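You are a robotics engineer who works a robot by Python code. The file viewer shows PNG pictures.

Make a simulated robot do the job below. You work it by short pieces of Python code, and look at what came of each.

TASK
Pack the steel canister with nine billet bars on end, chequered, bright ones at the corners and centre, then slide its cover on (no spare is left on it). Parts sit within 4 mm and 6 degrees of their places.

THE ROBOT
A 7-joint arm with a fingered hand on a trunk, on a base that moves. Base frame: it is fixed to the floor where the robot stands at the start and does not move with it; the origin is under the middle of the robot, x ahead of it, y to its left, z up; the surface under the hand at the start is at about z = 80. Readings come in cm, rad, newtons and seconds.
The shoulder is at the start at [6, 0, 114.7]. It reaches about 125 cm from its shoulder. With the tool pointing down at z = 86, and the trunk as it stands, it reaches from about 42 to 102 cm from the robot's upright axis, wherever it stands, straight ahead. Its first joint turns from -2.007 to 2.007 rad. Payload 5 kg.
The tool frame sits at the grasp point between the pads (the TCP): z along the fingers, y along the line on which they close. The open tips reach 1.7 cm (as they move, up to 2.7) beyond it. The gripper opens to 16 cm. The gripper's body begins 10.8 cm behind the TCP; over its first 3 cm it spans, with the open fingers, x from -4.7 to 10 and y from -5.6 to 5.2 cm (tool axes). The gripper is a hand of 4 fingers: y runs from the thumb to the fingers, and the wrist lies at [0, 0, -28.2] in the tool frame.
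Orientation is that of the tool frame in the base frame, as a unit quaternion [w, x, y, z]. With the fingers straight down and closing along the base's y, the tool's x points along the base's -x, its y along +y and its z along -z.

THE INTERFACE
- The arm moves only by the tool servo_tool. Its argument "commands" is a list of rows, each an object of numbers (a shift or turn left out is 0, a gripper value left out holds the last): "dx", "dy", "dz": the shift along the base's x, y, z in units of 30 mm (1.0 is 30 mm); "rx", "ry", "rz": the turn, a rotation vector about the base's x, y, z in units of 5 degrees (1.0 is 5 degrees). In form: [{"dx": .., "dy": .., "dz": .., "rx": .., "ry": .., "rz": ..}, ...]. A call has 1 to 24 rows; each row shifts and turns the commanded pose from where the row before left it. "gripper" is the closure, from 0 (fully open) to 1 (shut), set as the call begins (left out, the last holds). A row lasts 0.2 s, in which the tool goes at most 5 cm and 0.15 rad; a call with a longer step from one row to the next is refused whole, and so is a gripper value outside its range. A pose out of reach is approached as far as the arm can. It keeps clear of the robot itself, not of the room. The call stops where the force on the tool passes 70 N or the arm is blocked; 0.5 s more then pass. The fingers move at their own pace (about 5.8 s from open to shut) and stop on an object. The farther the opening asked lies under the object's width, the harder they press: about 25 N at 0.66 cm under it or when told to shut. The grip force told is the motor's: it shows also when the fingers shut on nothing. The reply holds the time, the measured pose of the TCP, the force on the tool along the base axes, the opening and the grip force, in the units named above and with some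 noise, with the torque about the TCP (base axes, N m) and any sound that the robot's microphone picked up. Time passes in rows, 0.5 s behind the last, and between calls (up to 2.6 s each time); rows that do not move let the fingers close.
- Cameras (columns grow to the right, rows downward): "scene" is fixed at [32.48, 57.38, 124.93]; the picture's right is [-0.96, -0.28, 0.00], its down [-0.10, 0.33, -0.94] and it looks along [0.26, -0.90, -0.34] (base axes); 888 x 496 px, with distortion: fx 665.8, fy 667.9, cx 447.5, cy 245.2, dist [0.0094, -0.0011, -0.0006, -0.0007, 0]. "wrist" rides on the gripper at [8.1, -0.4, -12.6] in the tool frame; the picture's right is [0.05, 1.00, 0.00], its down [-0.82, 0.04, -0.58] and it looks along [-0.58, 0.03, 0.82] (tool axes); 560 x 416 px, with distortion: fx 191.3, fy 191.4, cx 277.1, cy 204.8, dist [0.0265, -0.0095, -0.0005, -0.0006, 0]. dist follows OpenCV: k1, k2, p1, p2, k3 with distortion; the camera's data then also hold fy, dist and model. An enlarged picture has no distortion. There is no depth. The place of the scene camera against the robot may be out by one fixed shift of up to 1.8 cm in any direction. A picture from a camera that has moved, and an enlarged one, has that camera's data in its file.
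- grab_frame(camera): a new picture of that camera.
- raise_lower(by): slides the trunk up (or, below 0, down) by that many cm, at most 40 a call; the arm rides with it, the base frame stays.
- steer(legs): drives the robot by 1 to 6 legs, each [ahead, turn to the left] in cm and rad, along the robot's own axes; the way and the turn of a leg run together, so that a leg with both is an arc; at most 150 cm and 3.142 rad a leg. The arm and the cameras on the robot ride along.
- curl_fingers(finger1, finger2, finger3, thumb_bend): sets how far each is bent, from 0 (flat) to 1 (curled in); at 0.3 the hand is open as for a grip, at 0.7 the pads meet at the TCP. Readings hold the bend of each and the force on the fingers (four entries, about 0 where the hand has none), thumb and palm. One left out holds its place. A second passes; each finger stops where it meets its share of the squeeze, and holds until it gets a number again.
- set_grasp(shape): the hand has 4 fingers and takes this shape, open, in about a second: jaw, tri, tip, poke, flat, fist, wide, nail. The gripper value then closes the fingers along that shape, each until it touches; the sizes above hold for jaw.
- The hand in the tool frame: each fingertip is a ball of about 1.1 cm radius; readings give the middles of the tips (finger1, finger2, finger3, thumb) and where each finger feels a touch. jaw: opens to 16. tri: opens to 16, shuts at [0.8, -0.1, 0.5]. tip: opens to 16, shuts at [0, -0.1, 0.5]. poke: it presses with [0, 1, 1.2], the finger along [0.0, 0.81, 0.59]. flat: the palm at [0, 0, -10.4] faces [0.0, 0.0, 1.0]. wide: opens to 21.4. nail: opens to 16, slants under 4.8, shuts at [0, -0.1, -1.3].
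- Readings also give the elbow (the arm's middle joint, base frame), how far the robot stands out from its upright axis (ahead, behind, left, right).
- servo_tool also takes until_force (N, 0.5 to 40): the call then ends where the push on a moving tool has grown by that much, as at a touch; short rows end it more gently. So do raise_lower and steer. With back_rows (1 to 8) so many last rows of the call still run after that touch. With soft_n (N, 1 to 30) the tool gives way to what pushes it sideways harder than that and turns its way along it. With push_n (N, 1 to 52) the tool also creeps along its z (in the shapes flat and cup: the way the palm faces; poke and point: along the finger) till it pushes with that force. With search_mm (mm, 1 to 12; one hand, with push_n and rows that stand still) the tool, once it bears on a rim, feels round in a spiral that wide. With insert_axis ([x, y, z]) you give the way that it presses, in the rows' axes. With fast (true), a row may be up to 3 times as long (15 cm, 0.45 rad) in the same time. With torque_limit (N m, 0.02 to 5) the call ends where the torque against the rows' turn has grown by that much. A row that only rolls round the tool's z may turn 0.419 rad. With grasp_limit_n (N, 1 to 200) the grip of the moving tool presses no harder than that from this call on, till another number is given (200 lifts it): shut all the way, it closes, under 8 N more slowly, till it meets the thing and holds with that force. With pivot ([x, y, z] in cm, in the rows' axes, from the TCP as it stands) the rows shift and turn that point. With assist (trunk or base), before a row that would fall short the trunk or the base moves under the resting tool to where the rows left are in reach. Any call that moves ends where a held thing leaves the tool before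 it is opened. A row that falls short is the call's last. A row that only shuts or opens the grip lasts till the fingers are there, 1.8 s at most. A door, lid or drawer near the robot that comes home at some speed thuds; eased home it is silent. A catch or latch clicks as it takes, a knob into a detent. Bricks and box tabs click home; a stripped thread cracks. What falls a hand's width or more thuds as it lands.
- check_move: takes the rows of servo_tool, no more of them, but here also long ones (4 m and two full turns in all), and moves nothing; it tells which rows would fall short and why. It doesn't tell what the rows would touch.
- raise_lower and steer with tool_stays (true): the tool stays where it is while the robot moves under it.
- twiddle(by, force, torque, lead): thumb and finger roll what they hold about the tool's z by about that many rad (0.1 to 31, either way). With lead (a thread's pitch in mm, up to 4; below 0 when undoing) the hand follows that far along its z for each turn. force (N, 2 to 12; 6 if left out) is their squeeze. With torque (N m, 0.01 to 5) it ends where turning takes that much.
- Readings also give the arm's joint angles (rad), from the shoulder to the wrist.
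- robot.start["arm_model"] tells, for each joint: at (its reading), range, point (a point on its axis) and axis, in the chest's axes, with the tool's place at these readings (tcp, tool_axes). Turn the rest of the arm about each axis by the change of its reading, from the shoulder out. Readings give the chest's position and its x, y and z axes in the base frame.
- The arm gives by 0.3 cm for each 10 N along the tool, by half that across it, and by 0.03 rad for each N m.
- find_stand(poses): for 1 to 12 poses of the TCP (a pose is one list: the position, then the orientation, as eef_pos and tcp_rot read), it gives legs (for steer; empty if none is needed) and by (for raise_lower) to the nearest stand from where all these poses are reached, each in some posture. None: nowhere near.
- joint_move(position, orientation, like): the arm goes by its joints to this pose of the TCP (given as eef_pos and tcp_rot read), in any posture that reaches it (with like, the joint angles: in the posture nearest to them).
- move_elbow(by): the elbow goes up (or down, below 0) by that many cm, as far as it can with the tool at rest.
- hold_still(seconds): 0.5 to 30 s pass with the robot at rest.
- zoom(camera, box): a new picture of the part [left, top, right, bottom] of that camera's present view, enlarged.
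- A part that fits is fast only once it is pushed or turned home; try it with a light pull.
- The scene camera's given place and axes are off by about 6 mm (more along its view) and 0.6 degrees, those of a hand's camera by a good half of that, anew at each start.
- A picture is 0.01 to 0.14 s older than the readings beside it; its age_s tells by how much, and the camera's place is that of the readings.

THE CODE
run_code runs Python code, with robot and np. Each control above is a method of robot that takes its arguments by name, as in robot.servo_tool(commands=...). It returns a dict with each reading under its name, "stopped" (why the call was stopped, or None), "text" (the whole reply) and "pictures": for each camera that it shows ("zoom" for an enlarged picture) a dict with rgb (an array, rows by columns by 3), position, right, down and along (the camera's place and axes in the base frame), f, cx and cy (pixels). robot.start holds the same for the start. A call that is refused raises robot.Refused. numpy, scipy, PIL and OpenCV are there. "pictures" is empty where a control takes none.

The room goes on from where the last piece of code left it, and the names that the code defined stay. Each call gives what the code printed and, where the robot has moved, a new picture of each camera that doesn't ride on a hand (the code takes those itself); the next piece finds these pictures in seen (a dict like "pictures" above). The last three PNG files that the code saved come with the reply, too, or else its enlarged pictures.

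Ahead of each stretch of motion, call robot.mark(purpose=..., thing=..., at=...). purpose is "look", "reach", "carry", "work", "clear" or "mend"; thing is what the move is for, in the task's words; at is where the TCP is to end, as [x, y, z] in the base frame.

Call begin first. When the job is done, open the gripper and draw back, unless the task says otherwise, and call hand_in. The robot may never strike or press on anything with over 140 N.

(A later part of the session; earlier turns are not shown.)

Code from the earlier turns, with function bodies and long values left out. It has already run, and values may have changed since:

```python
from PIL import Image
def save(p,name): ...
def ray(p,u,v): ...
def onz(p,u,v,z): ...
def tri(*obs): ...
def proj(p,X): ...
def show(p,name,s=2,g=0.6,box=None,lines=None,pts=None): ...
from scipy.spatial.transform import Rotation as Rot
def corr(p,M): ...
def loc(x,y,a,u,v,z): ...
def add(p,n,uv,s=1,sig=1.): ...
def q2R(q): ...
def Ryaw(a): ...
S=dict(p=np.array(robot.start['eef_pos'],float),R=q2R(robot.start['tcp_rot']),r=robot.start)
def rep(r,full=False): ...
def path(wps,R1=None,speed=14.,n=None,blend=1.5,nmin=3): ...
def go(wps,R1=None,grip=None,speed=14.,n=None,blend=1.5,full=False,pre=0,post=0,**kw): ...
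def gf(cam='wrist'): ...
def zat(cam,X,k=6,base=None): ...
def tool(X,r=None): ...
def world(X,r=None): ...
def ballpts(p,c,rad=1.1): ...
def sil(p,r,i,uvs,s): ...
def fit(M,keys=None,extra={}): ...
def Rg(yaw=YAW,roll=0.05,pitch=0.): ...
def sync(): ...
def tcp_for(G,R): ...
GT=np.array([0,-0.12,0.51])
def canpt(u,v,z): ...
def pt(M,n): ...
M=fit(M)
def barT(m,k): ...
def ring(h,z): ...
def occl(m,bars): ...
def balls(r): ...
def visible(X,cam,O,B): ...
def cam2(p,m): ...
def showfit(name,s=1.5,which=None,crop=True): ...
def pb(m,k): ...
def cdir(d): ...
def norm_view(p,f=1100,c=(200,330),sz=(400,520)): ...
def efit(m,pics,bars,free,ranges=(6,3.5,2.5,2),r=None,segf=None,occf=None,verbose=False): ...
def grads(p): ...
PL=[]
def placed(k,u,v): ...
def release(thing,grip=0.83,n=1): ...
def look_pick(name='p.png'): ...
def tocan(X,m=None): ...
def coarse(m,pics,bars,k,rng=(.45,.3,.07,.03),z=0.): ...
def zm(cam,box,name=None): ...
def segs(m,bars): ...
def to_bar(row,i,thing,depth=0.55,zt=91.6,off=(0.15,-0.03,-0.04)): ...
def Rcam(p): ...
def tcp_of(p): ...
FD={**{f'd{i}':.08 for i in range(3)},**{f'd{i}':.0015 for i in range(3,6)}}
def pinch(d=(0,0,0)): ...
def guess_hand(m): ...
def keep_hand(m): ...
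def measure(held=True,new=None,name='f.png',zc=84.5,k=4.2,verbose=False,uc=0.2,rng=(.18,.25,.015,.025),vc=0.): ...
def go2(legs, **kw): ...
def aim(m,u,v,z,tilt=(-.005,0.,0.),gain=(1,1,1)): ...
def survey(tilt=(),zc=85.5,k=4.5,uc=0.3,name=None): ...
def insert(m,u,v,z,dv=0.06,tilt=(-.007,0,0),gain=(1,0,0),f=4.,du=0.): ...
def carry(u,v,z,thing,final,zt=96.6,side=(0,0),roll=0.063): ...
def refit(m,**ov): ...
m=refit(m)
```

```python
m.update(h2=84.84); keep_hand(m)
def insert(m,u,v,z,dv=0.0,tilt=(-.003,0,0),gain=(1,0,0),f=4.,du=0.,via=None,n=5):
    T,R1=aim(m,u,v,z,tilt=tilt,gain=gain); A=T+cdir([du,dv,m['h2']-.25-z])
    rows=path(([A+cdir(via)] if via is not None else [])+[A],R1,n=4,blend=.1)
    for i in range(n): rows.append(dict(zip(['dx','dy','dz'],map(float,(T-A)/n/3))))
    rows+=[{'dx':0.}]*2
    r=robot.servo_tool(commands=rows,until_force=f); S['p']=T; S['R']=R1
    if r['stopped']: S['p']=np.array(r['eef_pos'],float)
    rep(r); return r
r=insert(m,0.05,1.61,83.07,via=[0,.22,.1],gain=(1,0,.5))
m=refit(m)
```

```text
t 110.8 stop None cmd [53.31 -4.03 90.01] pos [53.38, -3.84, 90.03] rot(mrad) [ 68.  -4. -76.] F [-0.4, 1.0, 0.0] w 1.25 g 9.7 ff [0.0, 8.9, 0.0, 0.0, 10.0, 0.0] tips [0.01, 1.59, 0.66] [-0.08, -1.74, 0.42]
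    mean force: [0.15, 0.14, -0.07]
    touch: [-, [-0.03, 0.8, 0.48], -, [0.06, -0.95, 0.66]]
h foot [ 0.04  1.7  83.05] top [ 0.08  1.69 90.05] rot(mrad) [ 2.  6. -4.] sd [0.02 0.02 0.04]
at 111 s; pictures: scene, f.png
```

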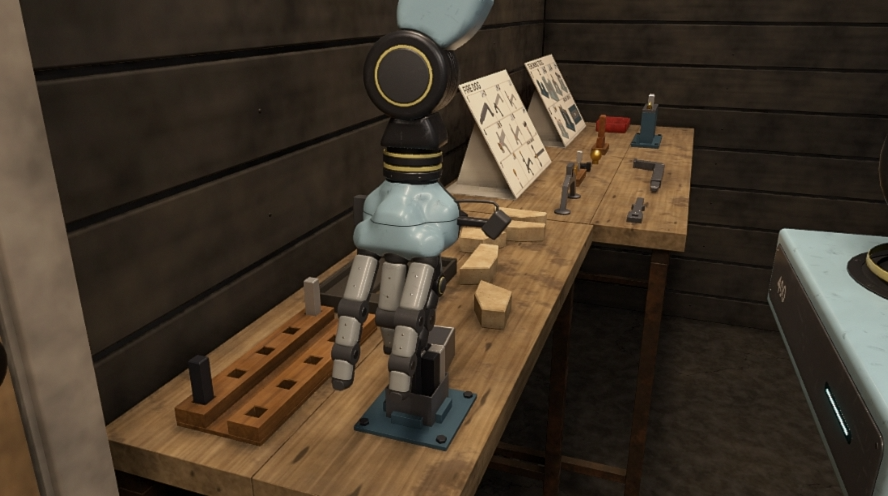

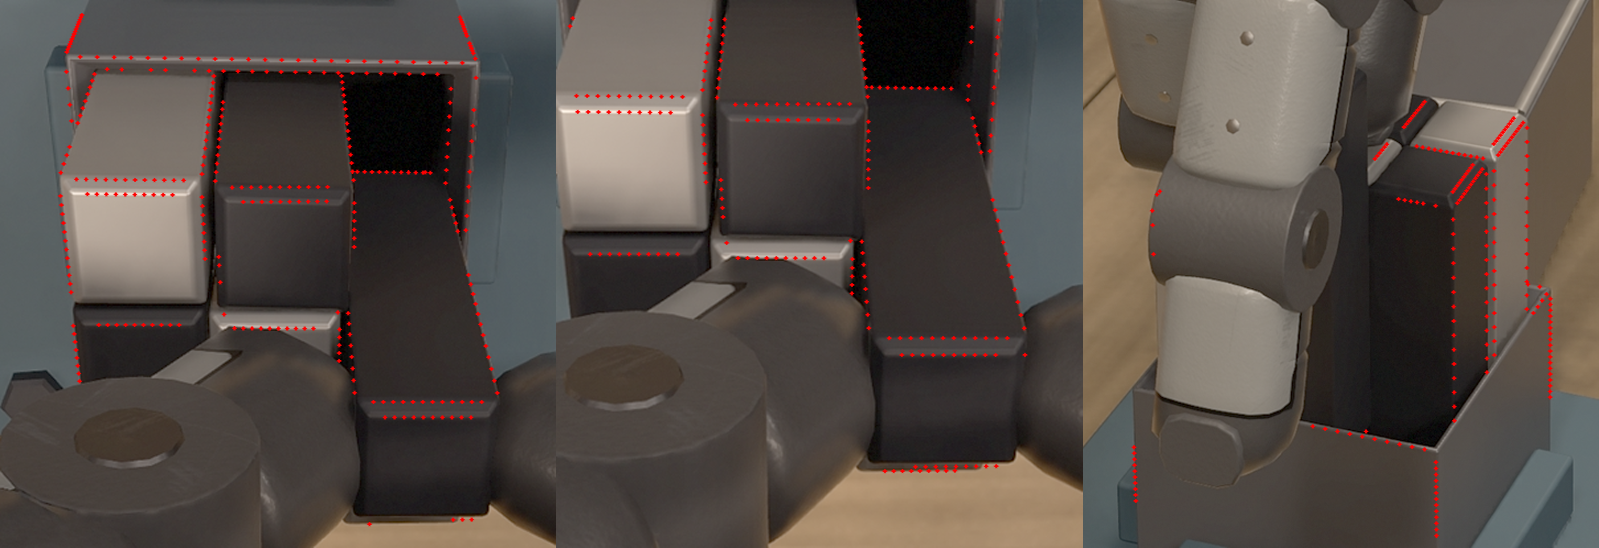

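```python
r=go([S['p']+[0.03,0,0.12]],n=1)
release('dark billet bar',grip=0.85); placed('H',0.03,1.64)
m=measure(False,None,zc=85.5,k=4.3,uc=0,vc=.3)
```

```text
t 111.3 stop None cmd [53.34 -4.03 90.13] pos [53.37, -3.83, 90.07] rot(mrad) [ 68.  -2. -76.] F [0.3, 0.8, -0.7] w 1.25 g 9.8 ff [0.0, 8.8, 0.1, 0.0, 8.6, 0.1] tips [0.01, 1.59, 0.66] [-0.08, -1.74, 0.42]
    touch: [-, [-0.06, 0.87, 0.51], -, [0.02, -0.77, 0.49]]
t 112.7 stop None cmd [53.34 -4.03 90.13] pos [53.28, -3.91, 90.14] rot(mrad) [ 68.  -4. -76.] F [-0.7, 0.6, -0.7] w 2.41 g 0.1 ff [0.0, 0.0, 0.1, 0.0, 0.0, 0.0] tips [0.0, 2.16, 0.61] [0.01, -2.42, 0.47]
    mean force: [-0.08, 0.21, -0.32]
d [ 0.11 -0.01 -0.04] can 53.05 -5.52 -0.068
A(1.65,-1.65,1) B(0.05,-1.64,-1) C(-1.62,-1.63,-0) D(1.63,0.04,2) E(0.09,-0.01,-1) F(-1.54,0.11,-5) G(1.60,1.63,0) H(0.03,1.65,-6)
at 113 s; pictures: scene, f.png
```

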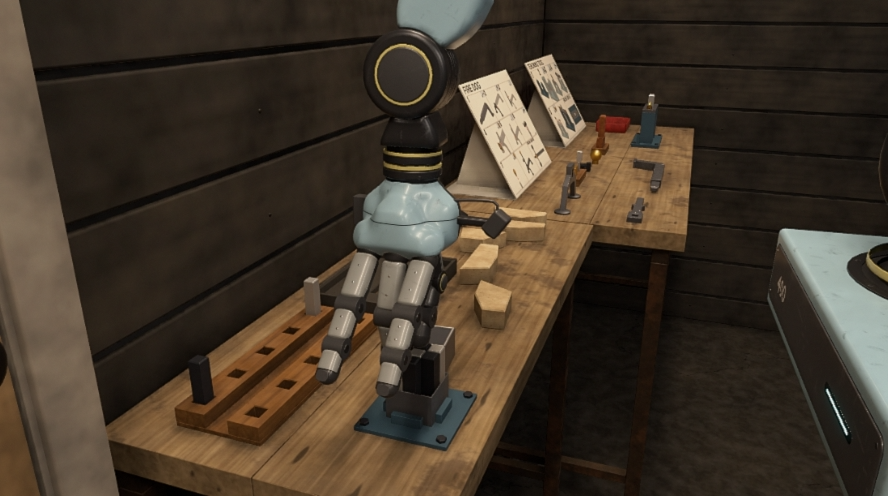

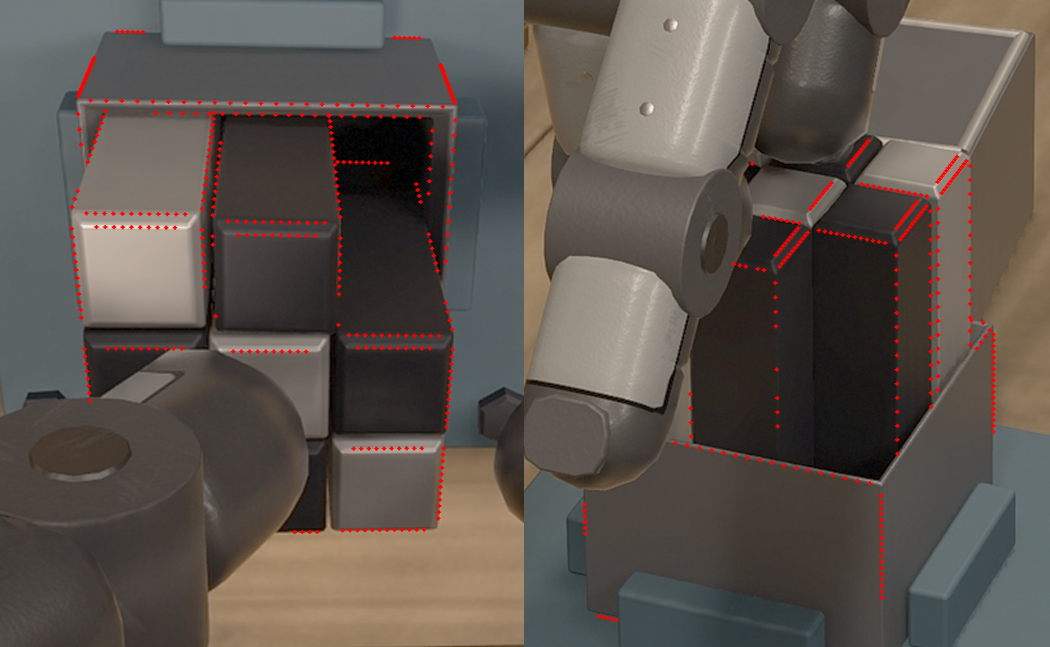

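```python
M.update(H0=0.03,H1=1.65,F1=0.11,F0=-1.55,cx=53.06)
to_bar(1,0,'bright billet bar',depth=0.47,off=(0.13,-0.07,-0.04)); look_pick()
```

```text
t 116.7 stop None cmd [ 74.67 -21.84  87.47] pos [74.74, -21.87, 87.4] rot(mrad) [ 52.  -6. -74.] F [-0.4, -0.3, 0.0] w 2.78 g 0.1 ff [0.0, 0.1, 0.1, 0.0, 0.0, 0.0] tips [0.04, 2.49, 0.56] [-0.03, -2.59, 0.38]
grasp err [ 0.21 -0.1  -0.11]
at 117 s; pictures: scene, p.png
```

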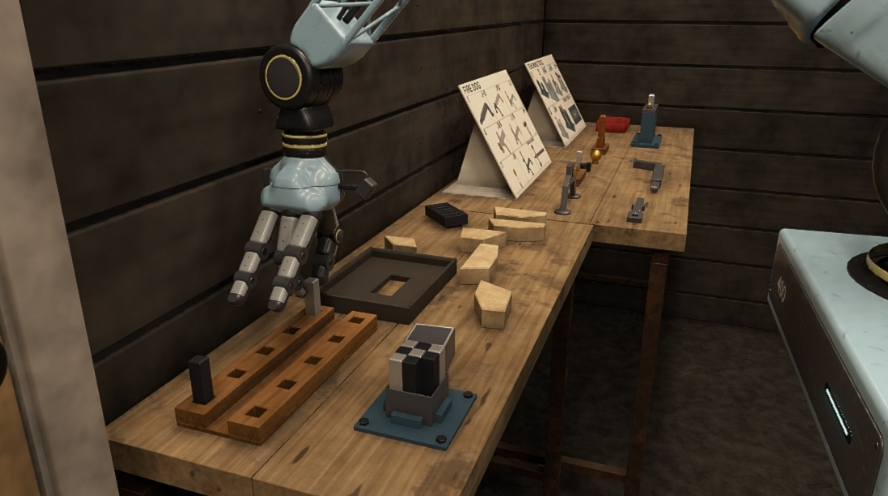

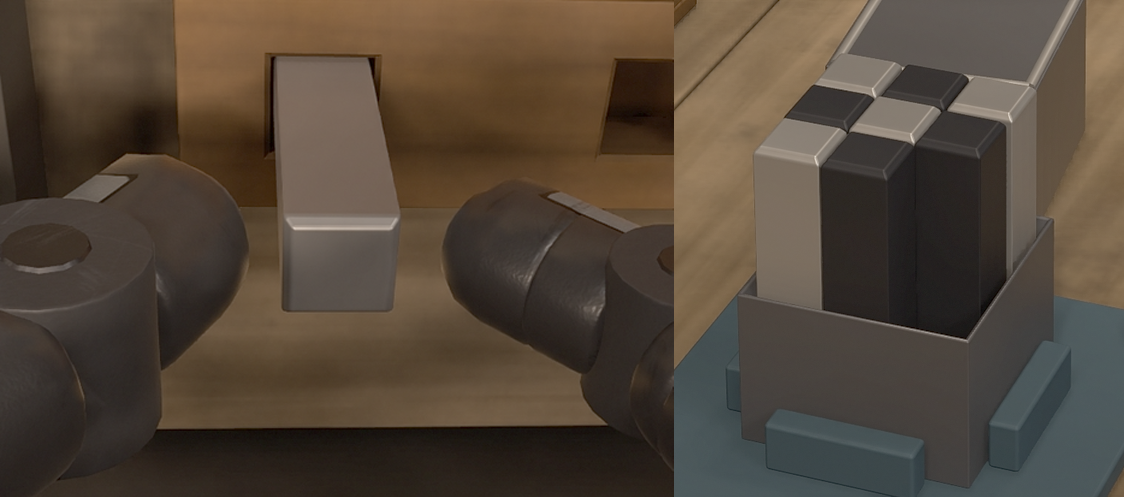

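```python
pinch((-0.03,0.0,0))
carry(-2.0,2.1,84.8,'bright billet bar',(-1.62,1.66,83.1),side=(-.4,.4))
m=refit(m)
```

```text
t 118.6 stop None cmd [ 74.64 -21.84  87.47] pos [74.74, -21.88, 87.37] rot(mrad) [ 52.  -6. -74.] F [-0.5, 0.1, 0.8] w 1.31 g 10.6 ff [0.0, 8.4, 0.0, 0.0, 8.3, 0.1] tips [-0.04, 1.54, 0.67] [-0.05, -1.79, 0.38]
    mean force: [-0.02, -0.05, 0.17]
    touch: [-, [0.01, 0.83, 0.48], -, [0.03, -0.79, 0.47]]
t 123.4 stop None cmd [51.31 -3.35 91.78] pos [51.36, -3.34, 91.64] rot(mrad) [ 60.  -2. -74.] F [0.7, -1.4, -0.8] w 1.32 g 10.0 ff [0.1, 8.4, 0.0, 0.0, 8.3, 0.0] tips [-0.04, 1.54, 0.67] [-0.05, -1.79, 0.38]
    touch: [-, [-0.05, 0.78, 0.47], -, [0.0, -0.82, 0.42]]
h foot [-1.97  2.06 84.8 ] top [-2.02  2.14 91.8 ] rot(mrad) [-11.  -7.  -1.] sd [0.01 0.01 0.03]
at 123 s; pictures: scene, f.png
```

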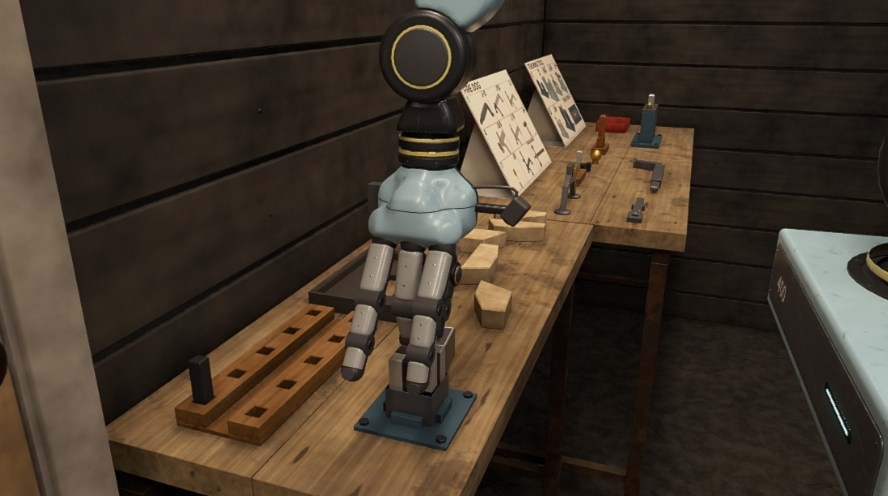

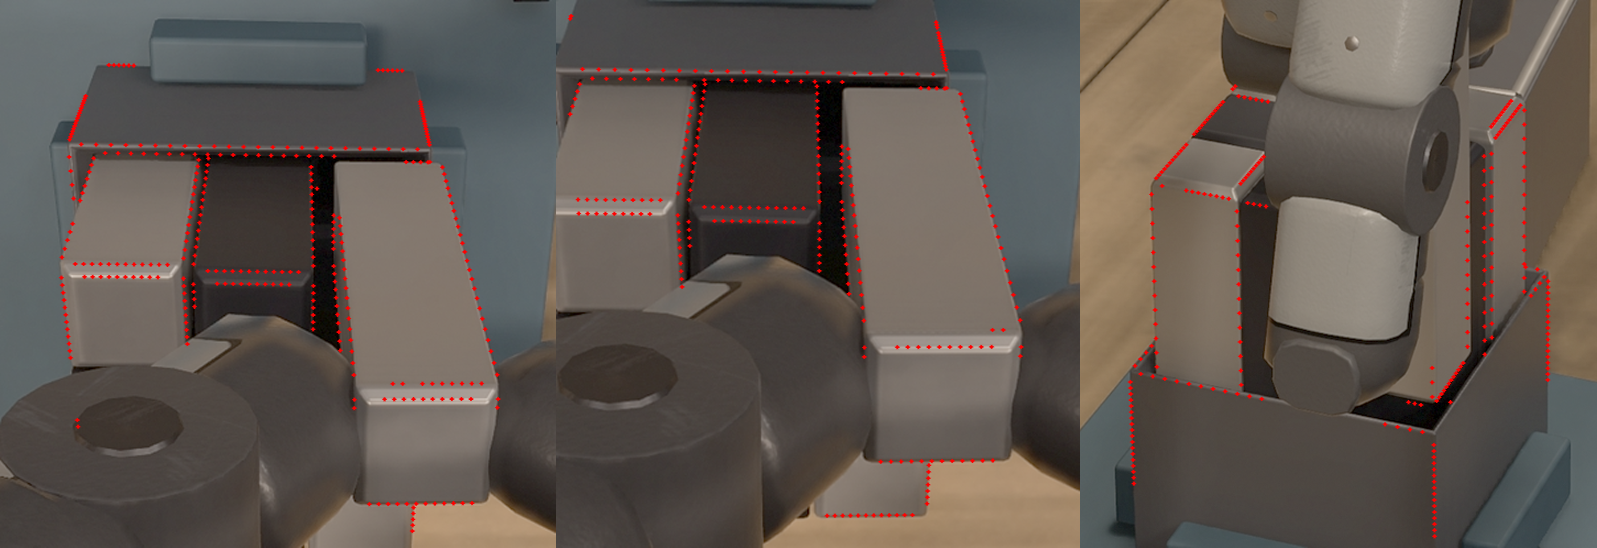

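```python
keep_hand(m)
r=insert(m,-1.62,1.63,83.15,tilt=(0.003,0,0),f=5.)
m=refit(m)
```

```text
t 125.8 stop None cmd [51.62 -3.9  90.12] pos [51.55, -3.93, 90.09] rot(mrad) [ 72.  -6. -72.] F [-0.4, 1.4, -1.9] w 1.32 g 10.3 ff [0.1, 8.3, 0.0, 0.1, 8.2, 0.0] tips [-0.04, 1.54, 0.67] [-0.05, -1.79, 0.38]
    mean force: [0.14, 0.15, -1.48]
    touch: [-, [-0.01, 0.82, 0.48], -, [-0.01, -0.86, 0.38]]
h foot [-1.65  1.67 83.09] top [-1.62  1.7  90.09] rot(mrad) [-5.  4. -8.] sd [0.02 0.01 0.03]
at 126 s; pictures: scene, f.png
```

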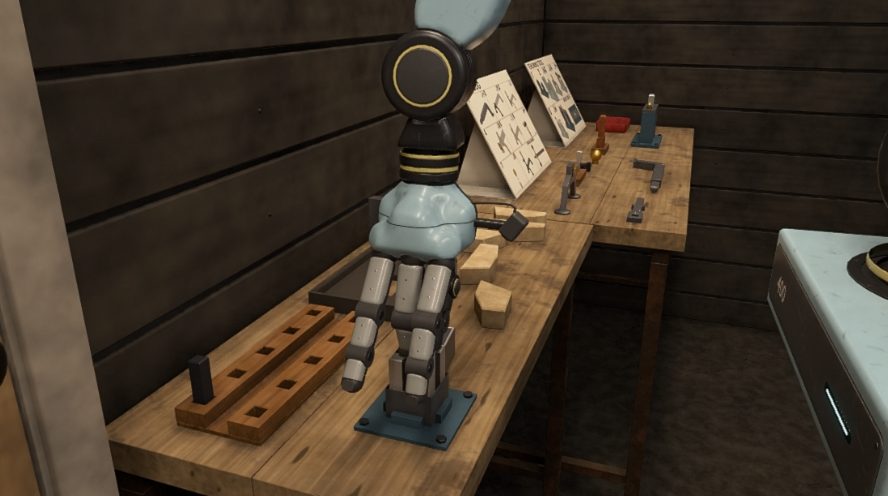

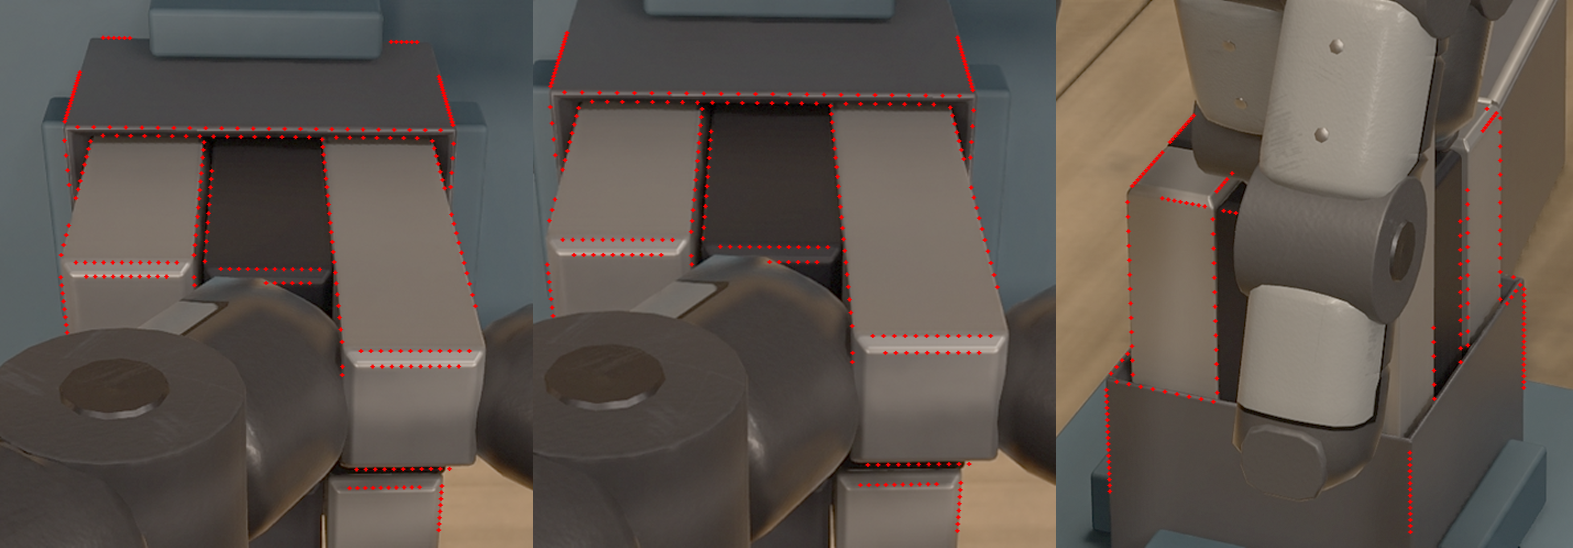

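```python
release('bright billet bar',grip=0.85); placed('I',-1.63,1.66)
m=measure(False,None,zc=85.5,k=4.3,uc=-.5,vc=.3)
wv=zat('wrist',[M['vx'],M['vy'],82.5],4); show(wv,'a.png',2,0.6); mv=dict(m)
```

```text
t 127.3 stop None cmd [51.62 -3.9  90.12] pos [51.56, -3.91, 90.08] rot(mrad) [ 80.  -6. -74.] F [-0.3, -0.4, 0.3] w 2.48 g 0.1 ff [0.0, 0.0, 0.0, 0.1, 0.0, 0.0] tips [-0.08, 2.22, 0.63] [-0.03, -2.38, 0.42]
    mean force: [0.02, 0.06, 0.12]
d [-0.    0.1  -0.04] can 53.06 -5.53 -0.066
A(1.66,-1.65,-0) B(0.04,-1.66,-0) C(-1.63,-1.63,2) D(1.63,0.04,4) E(0.07,-0.03,0) F(-1.54,0.07,-6) G(1.62,1.62,0) H(0.05,1.64,-3) I(-1.60,1.66,2)
at 127 s; pictures: scene, f.png, a.png
```

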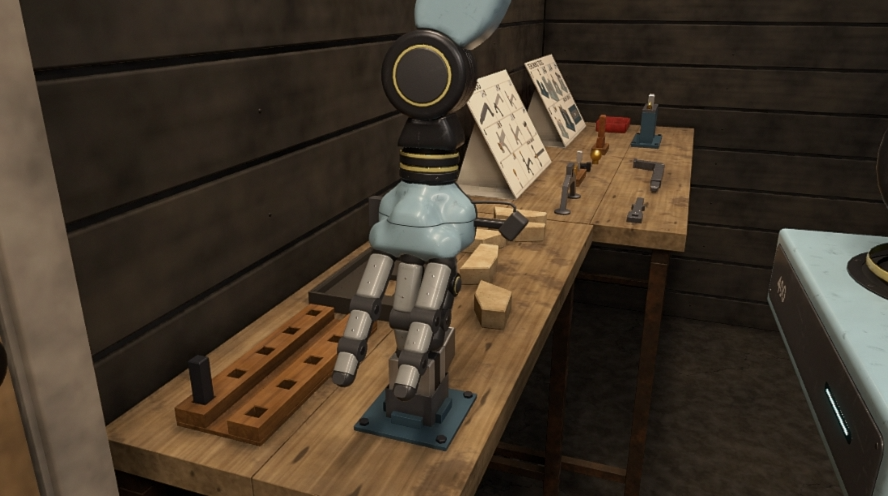

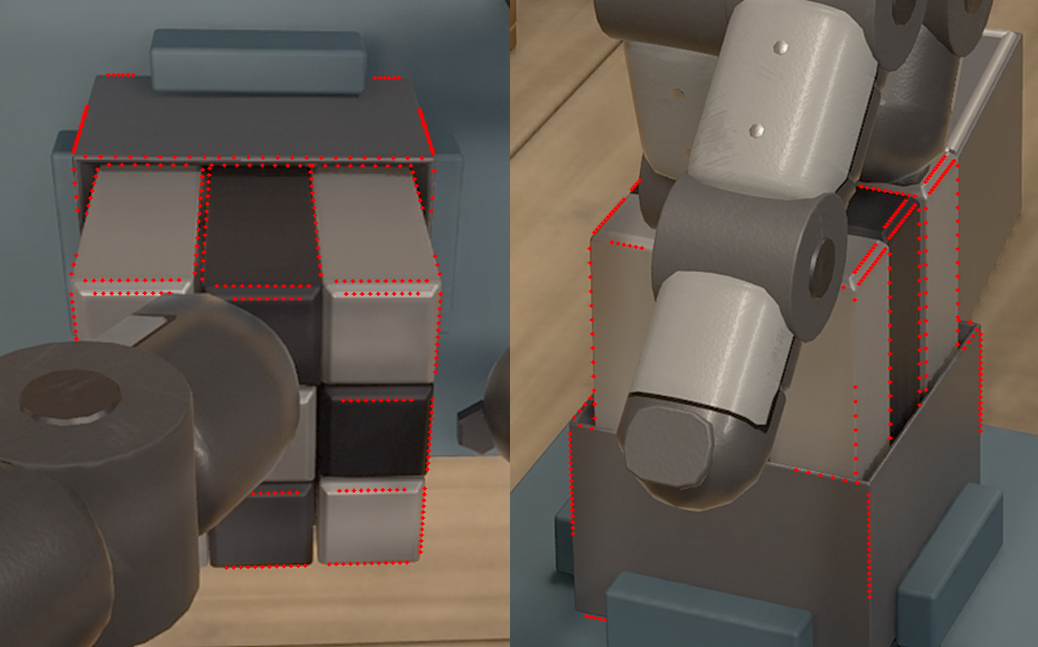

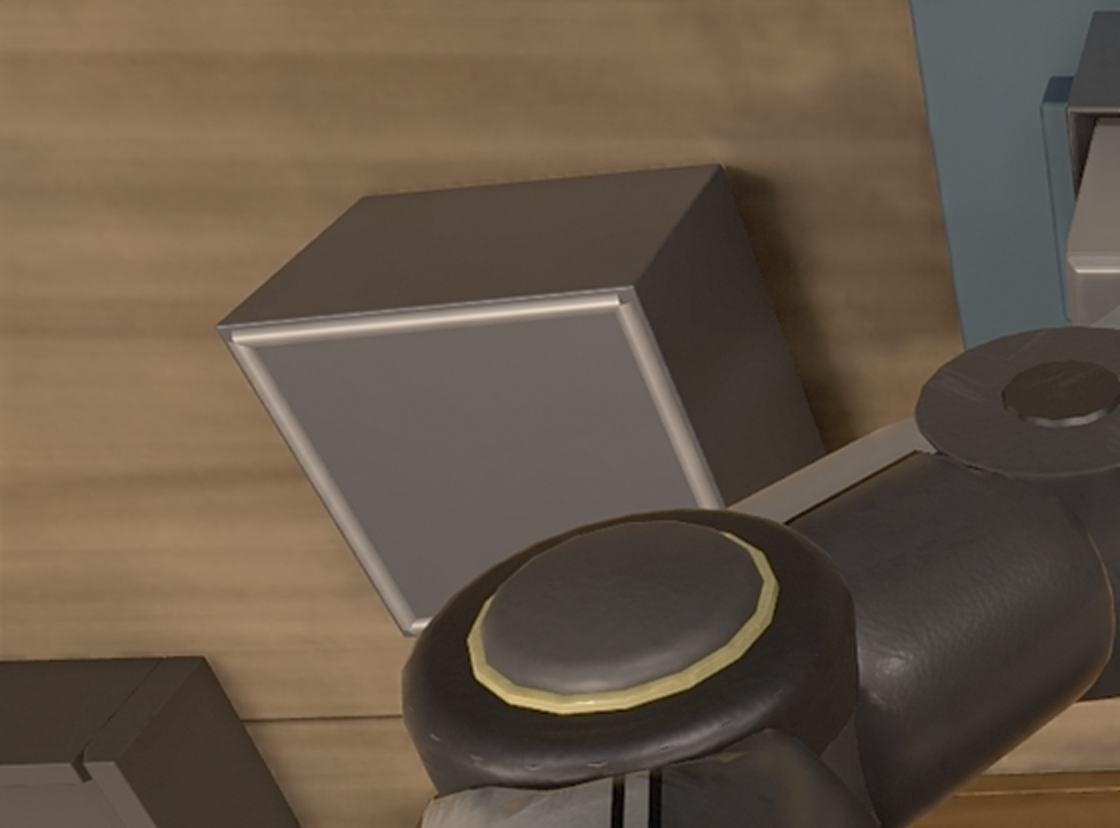

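```python
for b in PL:
    for i in '01': M[b+i]=.5*(M[b+i]+m[b+i])
M.update(F1=0.07,cy=-5.52,vl=4.05)
u=tocan([M['vx'],M['vy'],M['tz']]); M.update(k0=u[0],k1=u[1],k2=M['tz'],k3=0.,k4=0.,k5=M['va']-M['ca'])
def csegs(m,bars):
    t,R=barT(m,'k'); lo,hi=ring(m['vh'],0),ring(m['vh'],m['vl']); out=segs(m,bars)
    for i in range(4):
        j=(i+1)%4
        for nm,a,b in (('v',lo[i],hi[i]),('lo',lo[i],lo[j]),('hi',hi[i],hi[j])): out.append((t+R@a,t+R@b,'k'+nm+str(i)))
    return out
def coccl(m,bars):
    O=occl(m,bars); t,R=barT(m,'k'); N=np.array([R@np.array(n,float) for n in ((1,0,0),(-1,0,0),(0,1,0),(0,-1,0),(0,0,1),(0,0,-1))])
    O.append((N,N@t+np.array([m['vh']]*4+[m['vl'],0])-.012)); return O
mv.update({k:M[k] for k in M if k[0]=='k' or k=='vl'})
mv=efit(mv,[wv,S['pics'][0],zat('scene',[M['vx'],M['vy'],83],6)],PL,{**FD,'k0':.1,'k1':.1,'k2':.03,'k5':.01,'vh':.02,'vl':.05},segf=csegs,occf=coccl)
cv,_=barT(mv,'k'); cyaw=mv['k5']+mv['ca']; print(cv,cyaw,mv['vh'],mv['vl'])
M.update(vh=mv['vh'],vl=mv['vl']); showfit('f.png',1.2,which=[0])
RC=Rg(cyaw-np.pi/2,0.027); G=cv+[0,0,3.15]; S['G']=G; T=tcp_for(G,RC)
p0=S['p'].copy(); R0=S['R']
legs=[([[p0[0]+.3,p0[1]-.5,92.5],[T[0],T[1],92.5],[T[0],T[1],89.5]],dict(n=18,blend=2.5,R1=RC)),([T],dict(n=6))]
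rows=[]
for wps,o in legs: rows+=path(wps,**o); S['p']=np.array(wps[-1]); S['R']=RC
S['p']=p0;S['R']=R0
print(max(np.linalg.norm([r_['rx'],r_['ry'],r_['rz']])*np.radians(5) for r_ in rows),robot.check_move(commands=rows)['text'])
```

```text
[ 55.26 -16.93  79.95] 0.03919041755022447 2.7638608952580825 4.083602752930476
0.12661596194912944 every row is in reach
fingertips at the last pose, as now bent (base frame): [[67.4, -13.4, 85.1], [57.5, -16.8, 83.0], [67.8, -19.4, 85.3], [52.9, -17.0, 83.1]]
at 127 s; pictures: scene, f.png
```

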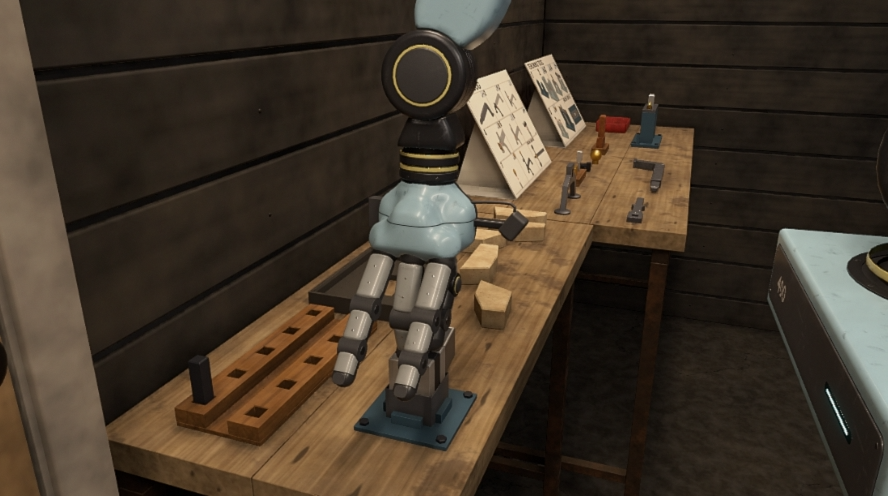

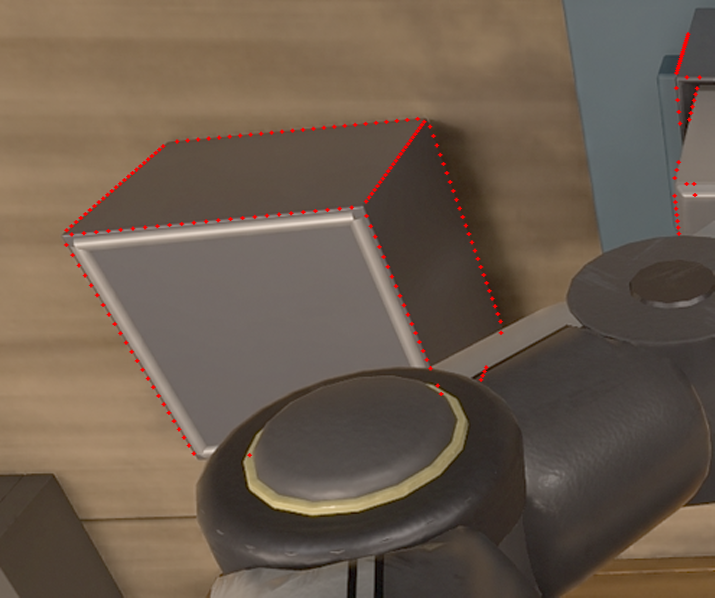

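```python
robot.mark(purpose='reach',thing='cover',at=T.tolist())
S['p']=p0+[0,0,1.4]
rows=path([[p0[0]+.3,p0[1]-1.,92.5],[T[0],T[1],92.5],[T[0],T[1],89.5]],R1=RC,n=17,blend=2.5)
for i,dz in enumerate((.6,.5,.3)): rows[i]['dz']+=dz/3
S['p']=np.array([T[0],T[1],89.5]); S['R']=RC
rows+=path([T],n=7); S['p']=T.copy()
r=robot.servo_tool(commands=rows,gripper=0.53); rep(r); print(world(GT)-G)
def cmeasure(m,fr,zc=None,name='f.png',ranges=(12,8,5,3,2),k=3.2):
    t,_=barT(m,'k')
    pics=[zat('wrist',t+[0,0,1.5],k),zat('scene',t+[0,0,.5],4.5)]; S['pics']=pics
    m=efit(m,pics,PL,{**FD,**fr},segf=csegs,occf=coccl,ranges=ranges)
    print('d',np.array([m[f'd{i}'] for i in range(6)])*[1,1,1,1e3,1e3,1e3],'cover',np.array([m[f'k{i}'] for i in range(6)])*[1,1,1,1e3,1e3,1e3],'rms',S['fit']['rms'])
    showfit(name,1.3); return m
for k in mv:
    if k[0]=='k': M[k]=mv[k]
M['k5']=cyaw-M['ca']; u=tocan(cv); M.update(k0=u[0],k1=u[1])
m=cmeasure(M,{})
X,R=tcp_of(S['pics'][0]); print('grasp err by picture',X+[m['d0'],m['d1'],m['d2']]+R.apply(GT)-G)
show(zat('scene',canpt(0,0,85),5),'a.png',1.3,.6,box=[200,0,700,498])
```

```text
t 132.6 stop None cmd [ 55.36 -16.93  83.62] pos [55.3, -16.96, 83.55] rot(mrad) [   24.   -20. -1534.] F [-0.3, 0.9, 0.4] w 7.48 g 0.0 ff [0.1, 0.0, 0.1, 0.1, 0.0, 0.0] tips [-0.01, 4.85, 0.62] [-0.05, -4.98, 0.39]
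[-0.06 -0.03 -0.07]
d [-0.06  0.27  0.16 -0.39  0.56 -2.91] cover [  2.96 -11.24  79.95   0.     0.   106.19] rms 0.3886707494465937
grasp err by picture [-0.1   0.14  0.2 ]
at 133 s; pictures: scene, f.png, a.png
```

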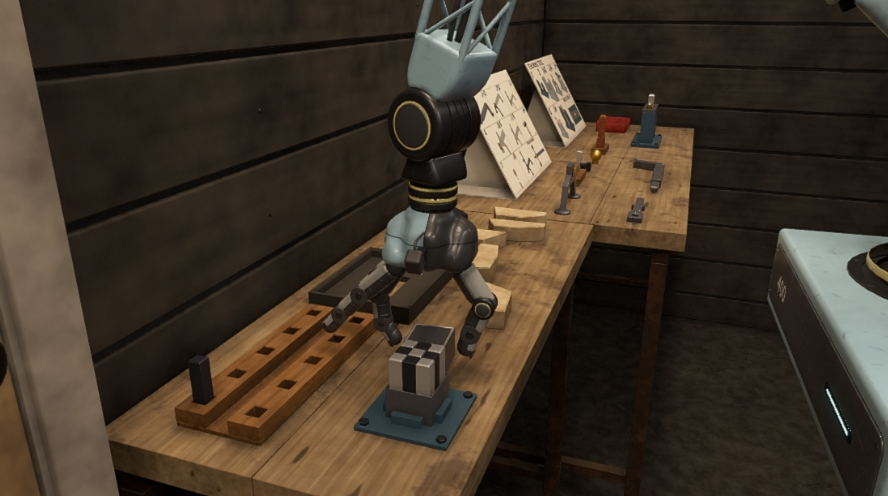

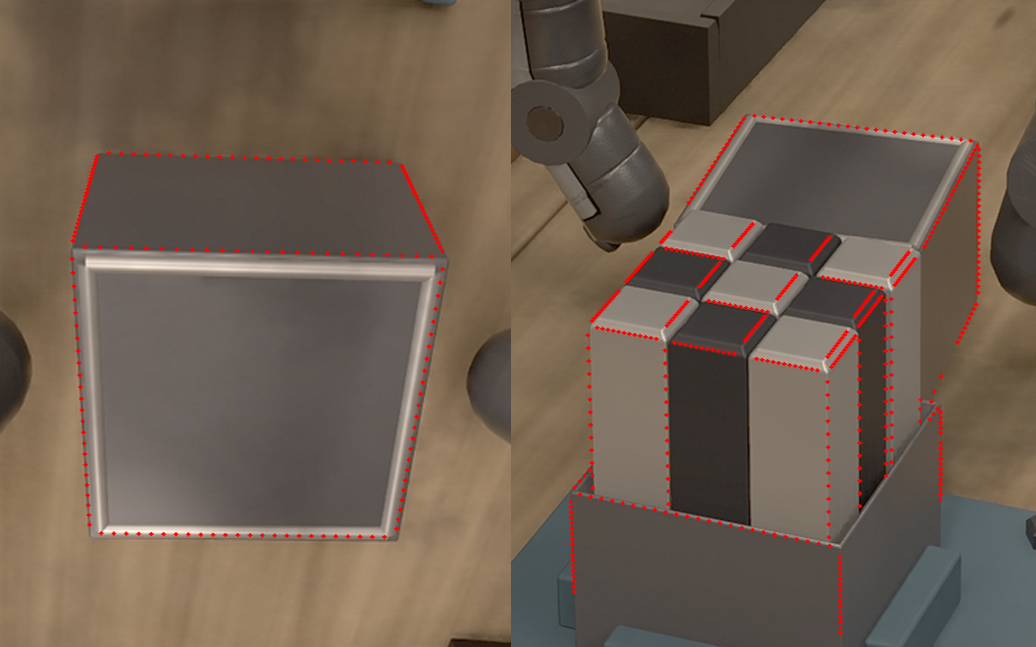

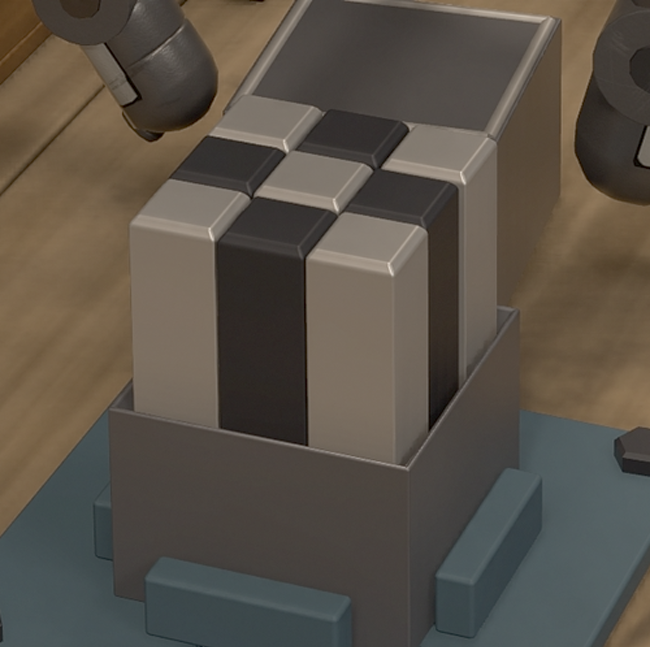

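```python
r=go([S['p']+[-0.05,0,0]],grip=1.0,n=1,post=4,grasp_limit_n=17)
assert 4.6<r['width']<5.9 and r['finger forces'][1]>8
t,R=barT(M,'k'); S['cov']=(S['R'].inv().apply(t-S['p']),S['R'].inv()*Rot.from_matrix(R))
def guess_cov(m):
    t,R=S['cov']; u=tocan(S['p']+S['R'].apply(t),m); rv=(Rot.from_rotvec([0,0,-m['ca']])*S['R']*R).as_rotvec()
    return {**m,**{f'k{i}':v for i,v in enumerate([*u,*rv])}}
wk0=zat('wrist',t+[0,0,2.5],3.2)
R1=Rot.from_rotvec([0,0,M['ca']-cyaw])*S['R']; T=canpt(0,0,88.6)-R1.apply(S['cov'][0]); p0=S['p'].copy()
robot.mark(purpose='carry',thing='cover',at=(T-[0,0,4.3]).tolist())
r=go([[p0[0],p0[1],T[2]+1.8],T+[0,0,1.8],T],R1,n=17,blend=2.5,post=2)
FK={'k0':.15,'k1':.15,'k2':.06,'k3':.02,'k4':.02,'k5':.015}
m=cmeasure(guess_cov(M),FK,ranges=(7,5,3,2))
```

```text
t 135.0 stop None cmd [ 55.31 -16.93  83.62] pos [55.25, -16.97, 83.42] rot(mrad) [   24.   -20. -1534.] F [-0.7, -0.3, -0.3] w 5.01 g 17.2 ff [0.1, 15.9, 0.1, 0.0, 16.4, 0.0] tips [0.01, 3.51, 0.71] [0.05, -3.82, 0.35]
    mean force: [-0.4, 0.13, -0.03]
    touch: [-, [0.04, 2.68, 0.61], -, [0.02, -2.81, 0.47]]
t 138.9 stop None cmd [53.12 -5.52 92.26] pos [53.14, -5.64, 92.29] rot(mrad) [   18.   -20. -1640.] F [-0.1, 0.2, -2.5] w 5.02 g 16.8 ff [0.0, 16.3, 0.1, 0.0, 16.2, 0.0] tips [0.01, 3.51, 0.71] [0.05, -3.82, 0.35]
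    mean force: [0.51, -0.16, -3.03]
    touch: [-, [0.03, 2.8, 0.59], -, [-0.04, -2.8, 0.43]]
d [-0.12  0.08  0.07  0.5   0.33 -3.29] cover [ 0.06 -0.06 88.59  7.29  0.99 10.4 ] rms 0.3231593297139444
at 139 s; pictures: scene, f.png
```

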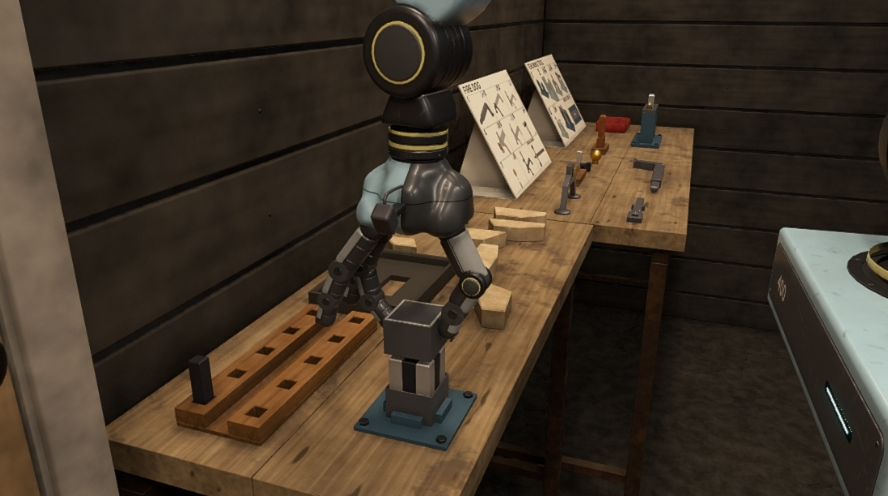

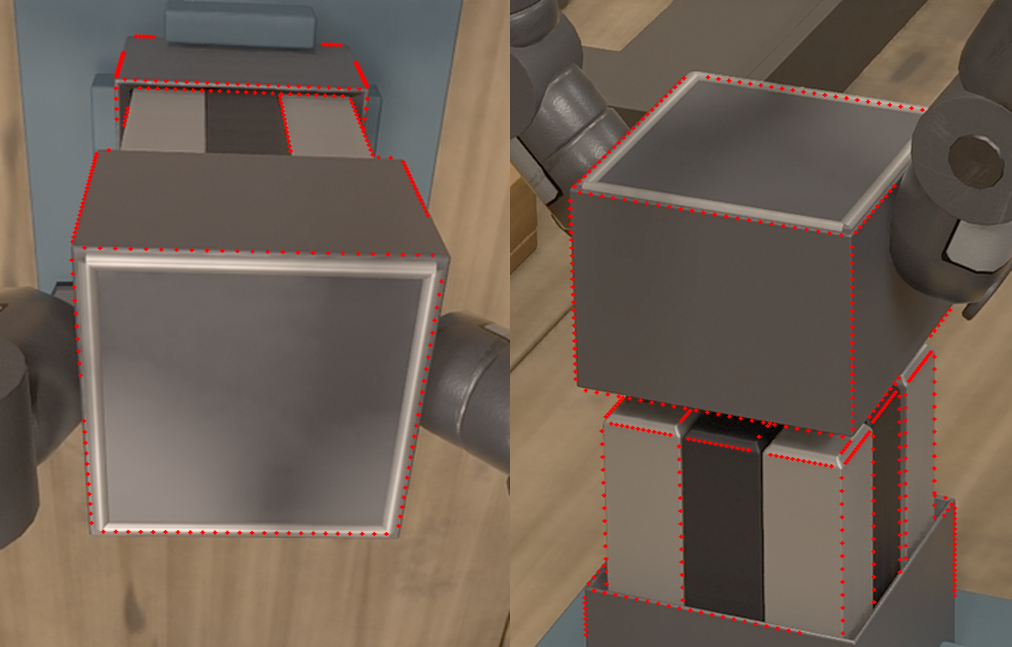

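```python
cs2=lambda m,b:[s for s in csegs(m,b) if not s[2].startswith('khi')]
t,_=barT(m,'k')
pics=[zat('wrist',canpt(0,2.7,87.5),4.3),zat('scene',t+[0,0,1.5],6),zat('scene',canpt(0,0,84),6)]
m2=efit(m,pics,PL,{**FD,**FK,'cx':.02,'cy':.02},segf=cs2,occf=coccl,ranges=(4,3,2))
print(np.array([m2[f'k{i}'] for i in range(6)])*[1,1,1,1e3,1e3,1e3],[round(S['fit']['sd'][f'k{i}'],3) for i in range(6)],m2['cx'],m2['cy'])
showfit('f.png',1.3,which=[0,1])
```

```text
[ 0.04 -0.05 88.64  2.27  2.91  7.84] [np.float64(0.01), np.float64(0.015), np.float64(0.014), np.float64(0.005), np.float64(0.002), np.float64(0.003)] 53.05404052224108 -5.529732802498394
at 139 s; pictures: f.png
```

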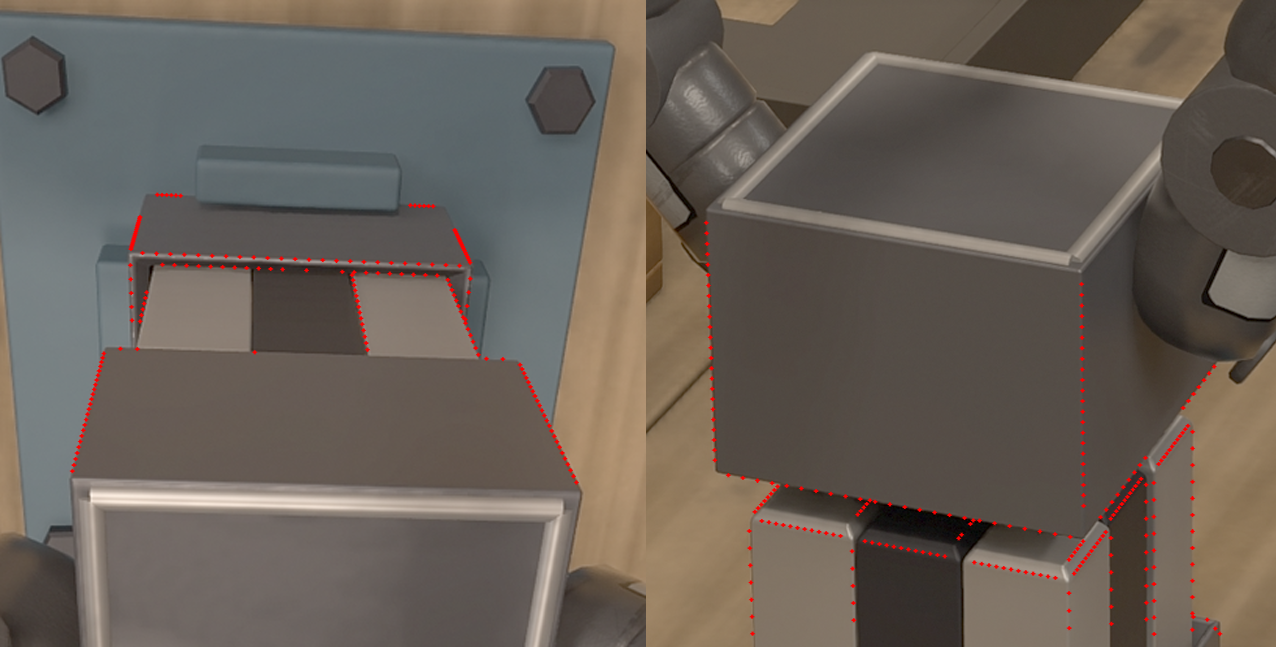

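```python
m=m2; t,R=barT(m,'k'); S['cov']=(S['R'].inv().apply(t-S['p']),S['R'].inv()*Rot.from_matrix(R))
R1=Rot.from_rotvec([0,0,-0.007])*S['R']; A=S['p']+cdir([-0.04,0.05,-.3]); T=A+[0,0,-(88.62-.3-84.32)-0.2]
robot.mark(purpose='carry',thing='cover',at=(T+[0,0,.2]).tolist())
rows=path([A],R1,n=2)
dzs=np.array([.25,.25,.25,.3,.4,.45,.45,.45,.4,.35,.3,.2,.15]); dzs*=(A[2]-T[2])/dzs.sum()
rows+=[{'dz':float(-d/3)} for d in dzs]+[{'dx':0.}]*2
r=robot.servo_tool(commands=rows,until_force=8.); S['p']=T; S['R']=R1
if r['stopped']: S['p']=np.array(r['eef_pos'],float)
rep(r)
g=guess_cov(M); g['k2']=max(g['k2'],84.33)
pics=[zat('wrist',canpt(0,1,86),3.2),zat('scene',canpt(0,0,85),5)]
Image.fromarray(np.hstack([show(pics[0],None,1.5*498/414,.55)[:740],show(pics[1],None,1.5,.55,box=[200,0,700,498])[:740]])).save('a.png')
```

```text
t 142.5 stop None cmd [53.08 -5.47 87.76] pos [53.02, -5.62, 87.8] rot(mrad) [   18.   -22. -1646.] F [0.0, -1.2, 1.8] w 4.99 g 17.1 ff [0.0, 16.7, 0.0, 0.1, 16.5, 0.0] tips [0.01, 3.51, 0.71] [0.05, -3.82, 0.35]
    mean force: [-0.24, -0.26, 1.45]
    touch: [-, [0.09, 2.84, 0.65], -, [0.0, -2.8, 0.36]]
at 143 s; pictures: scene, a.png
```

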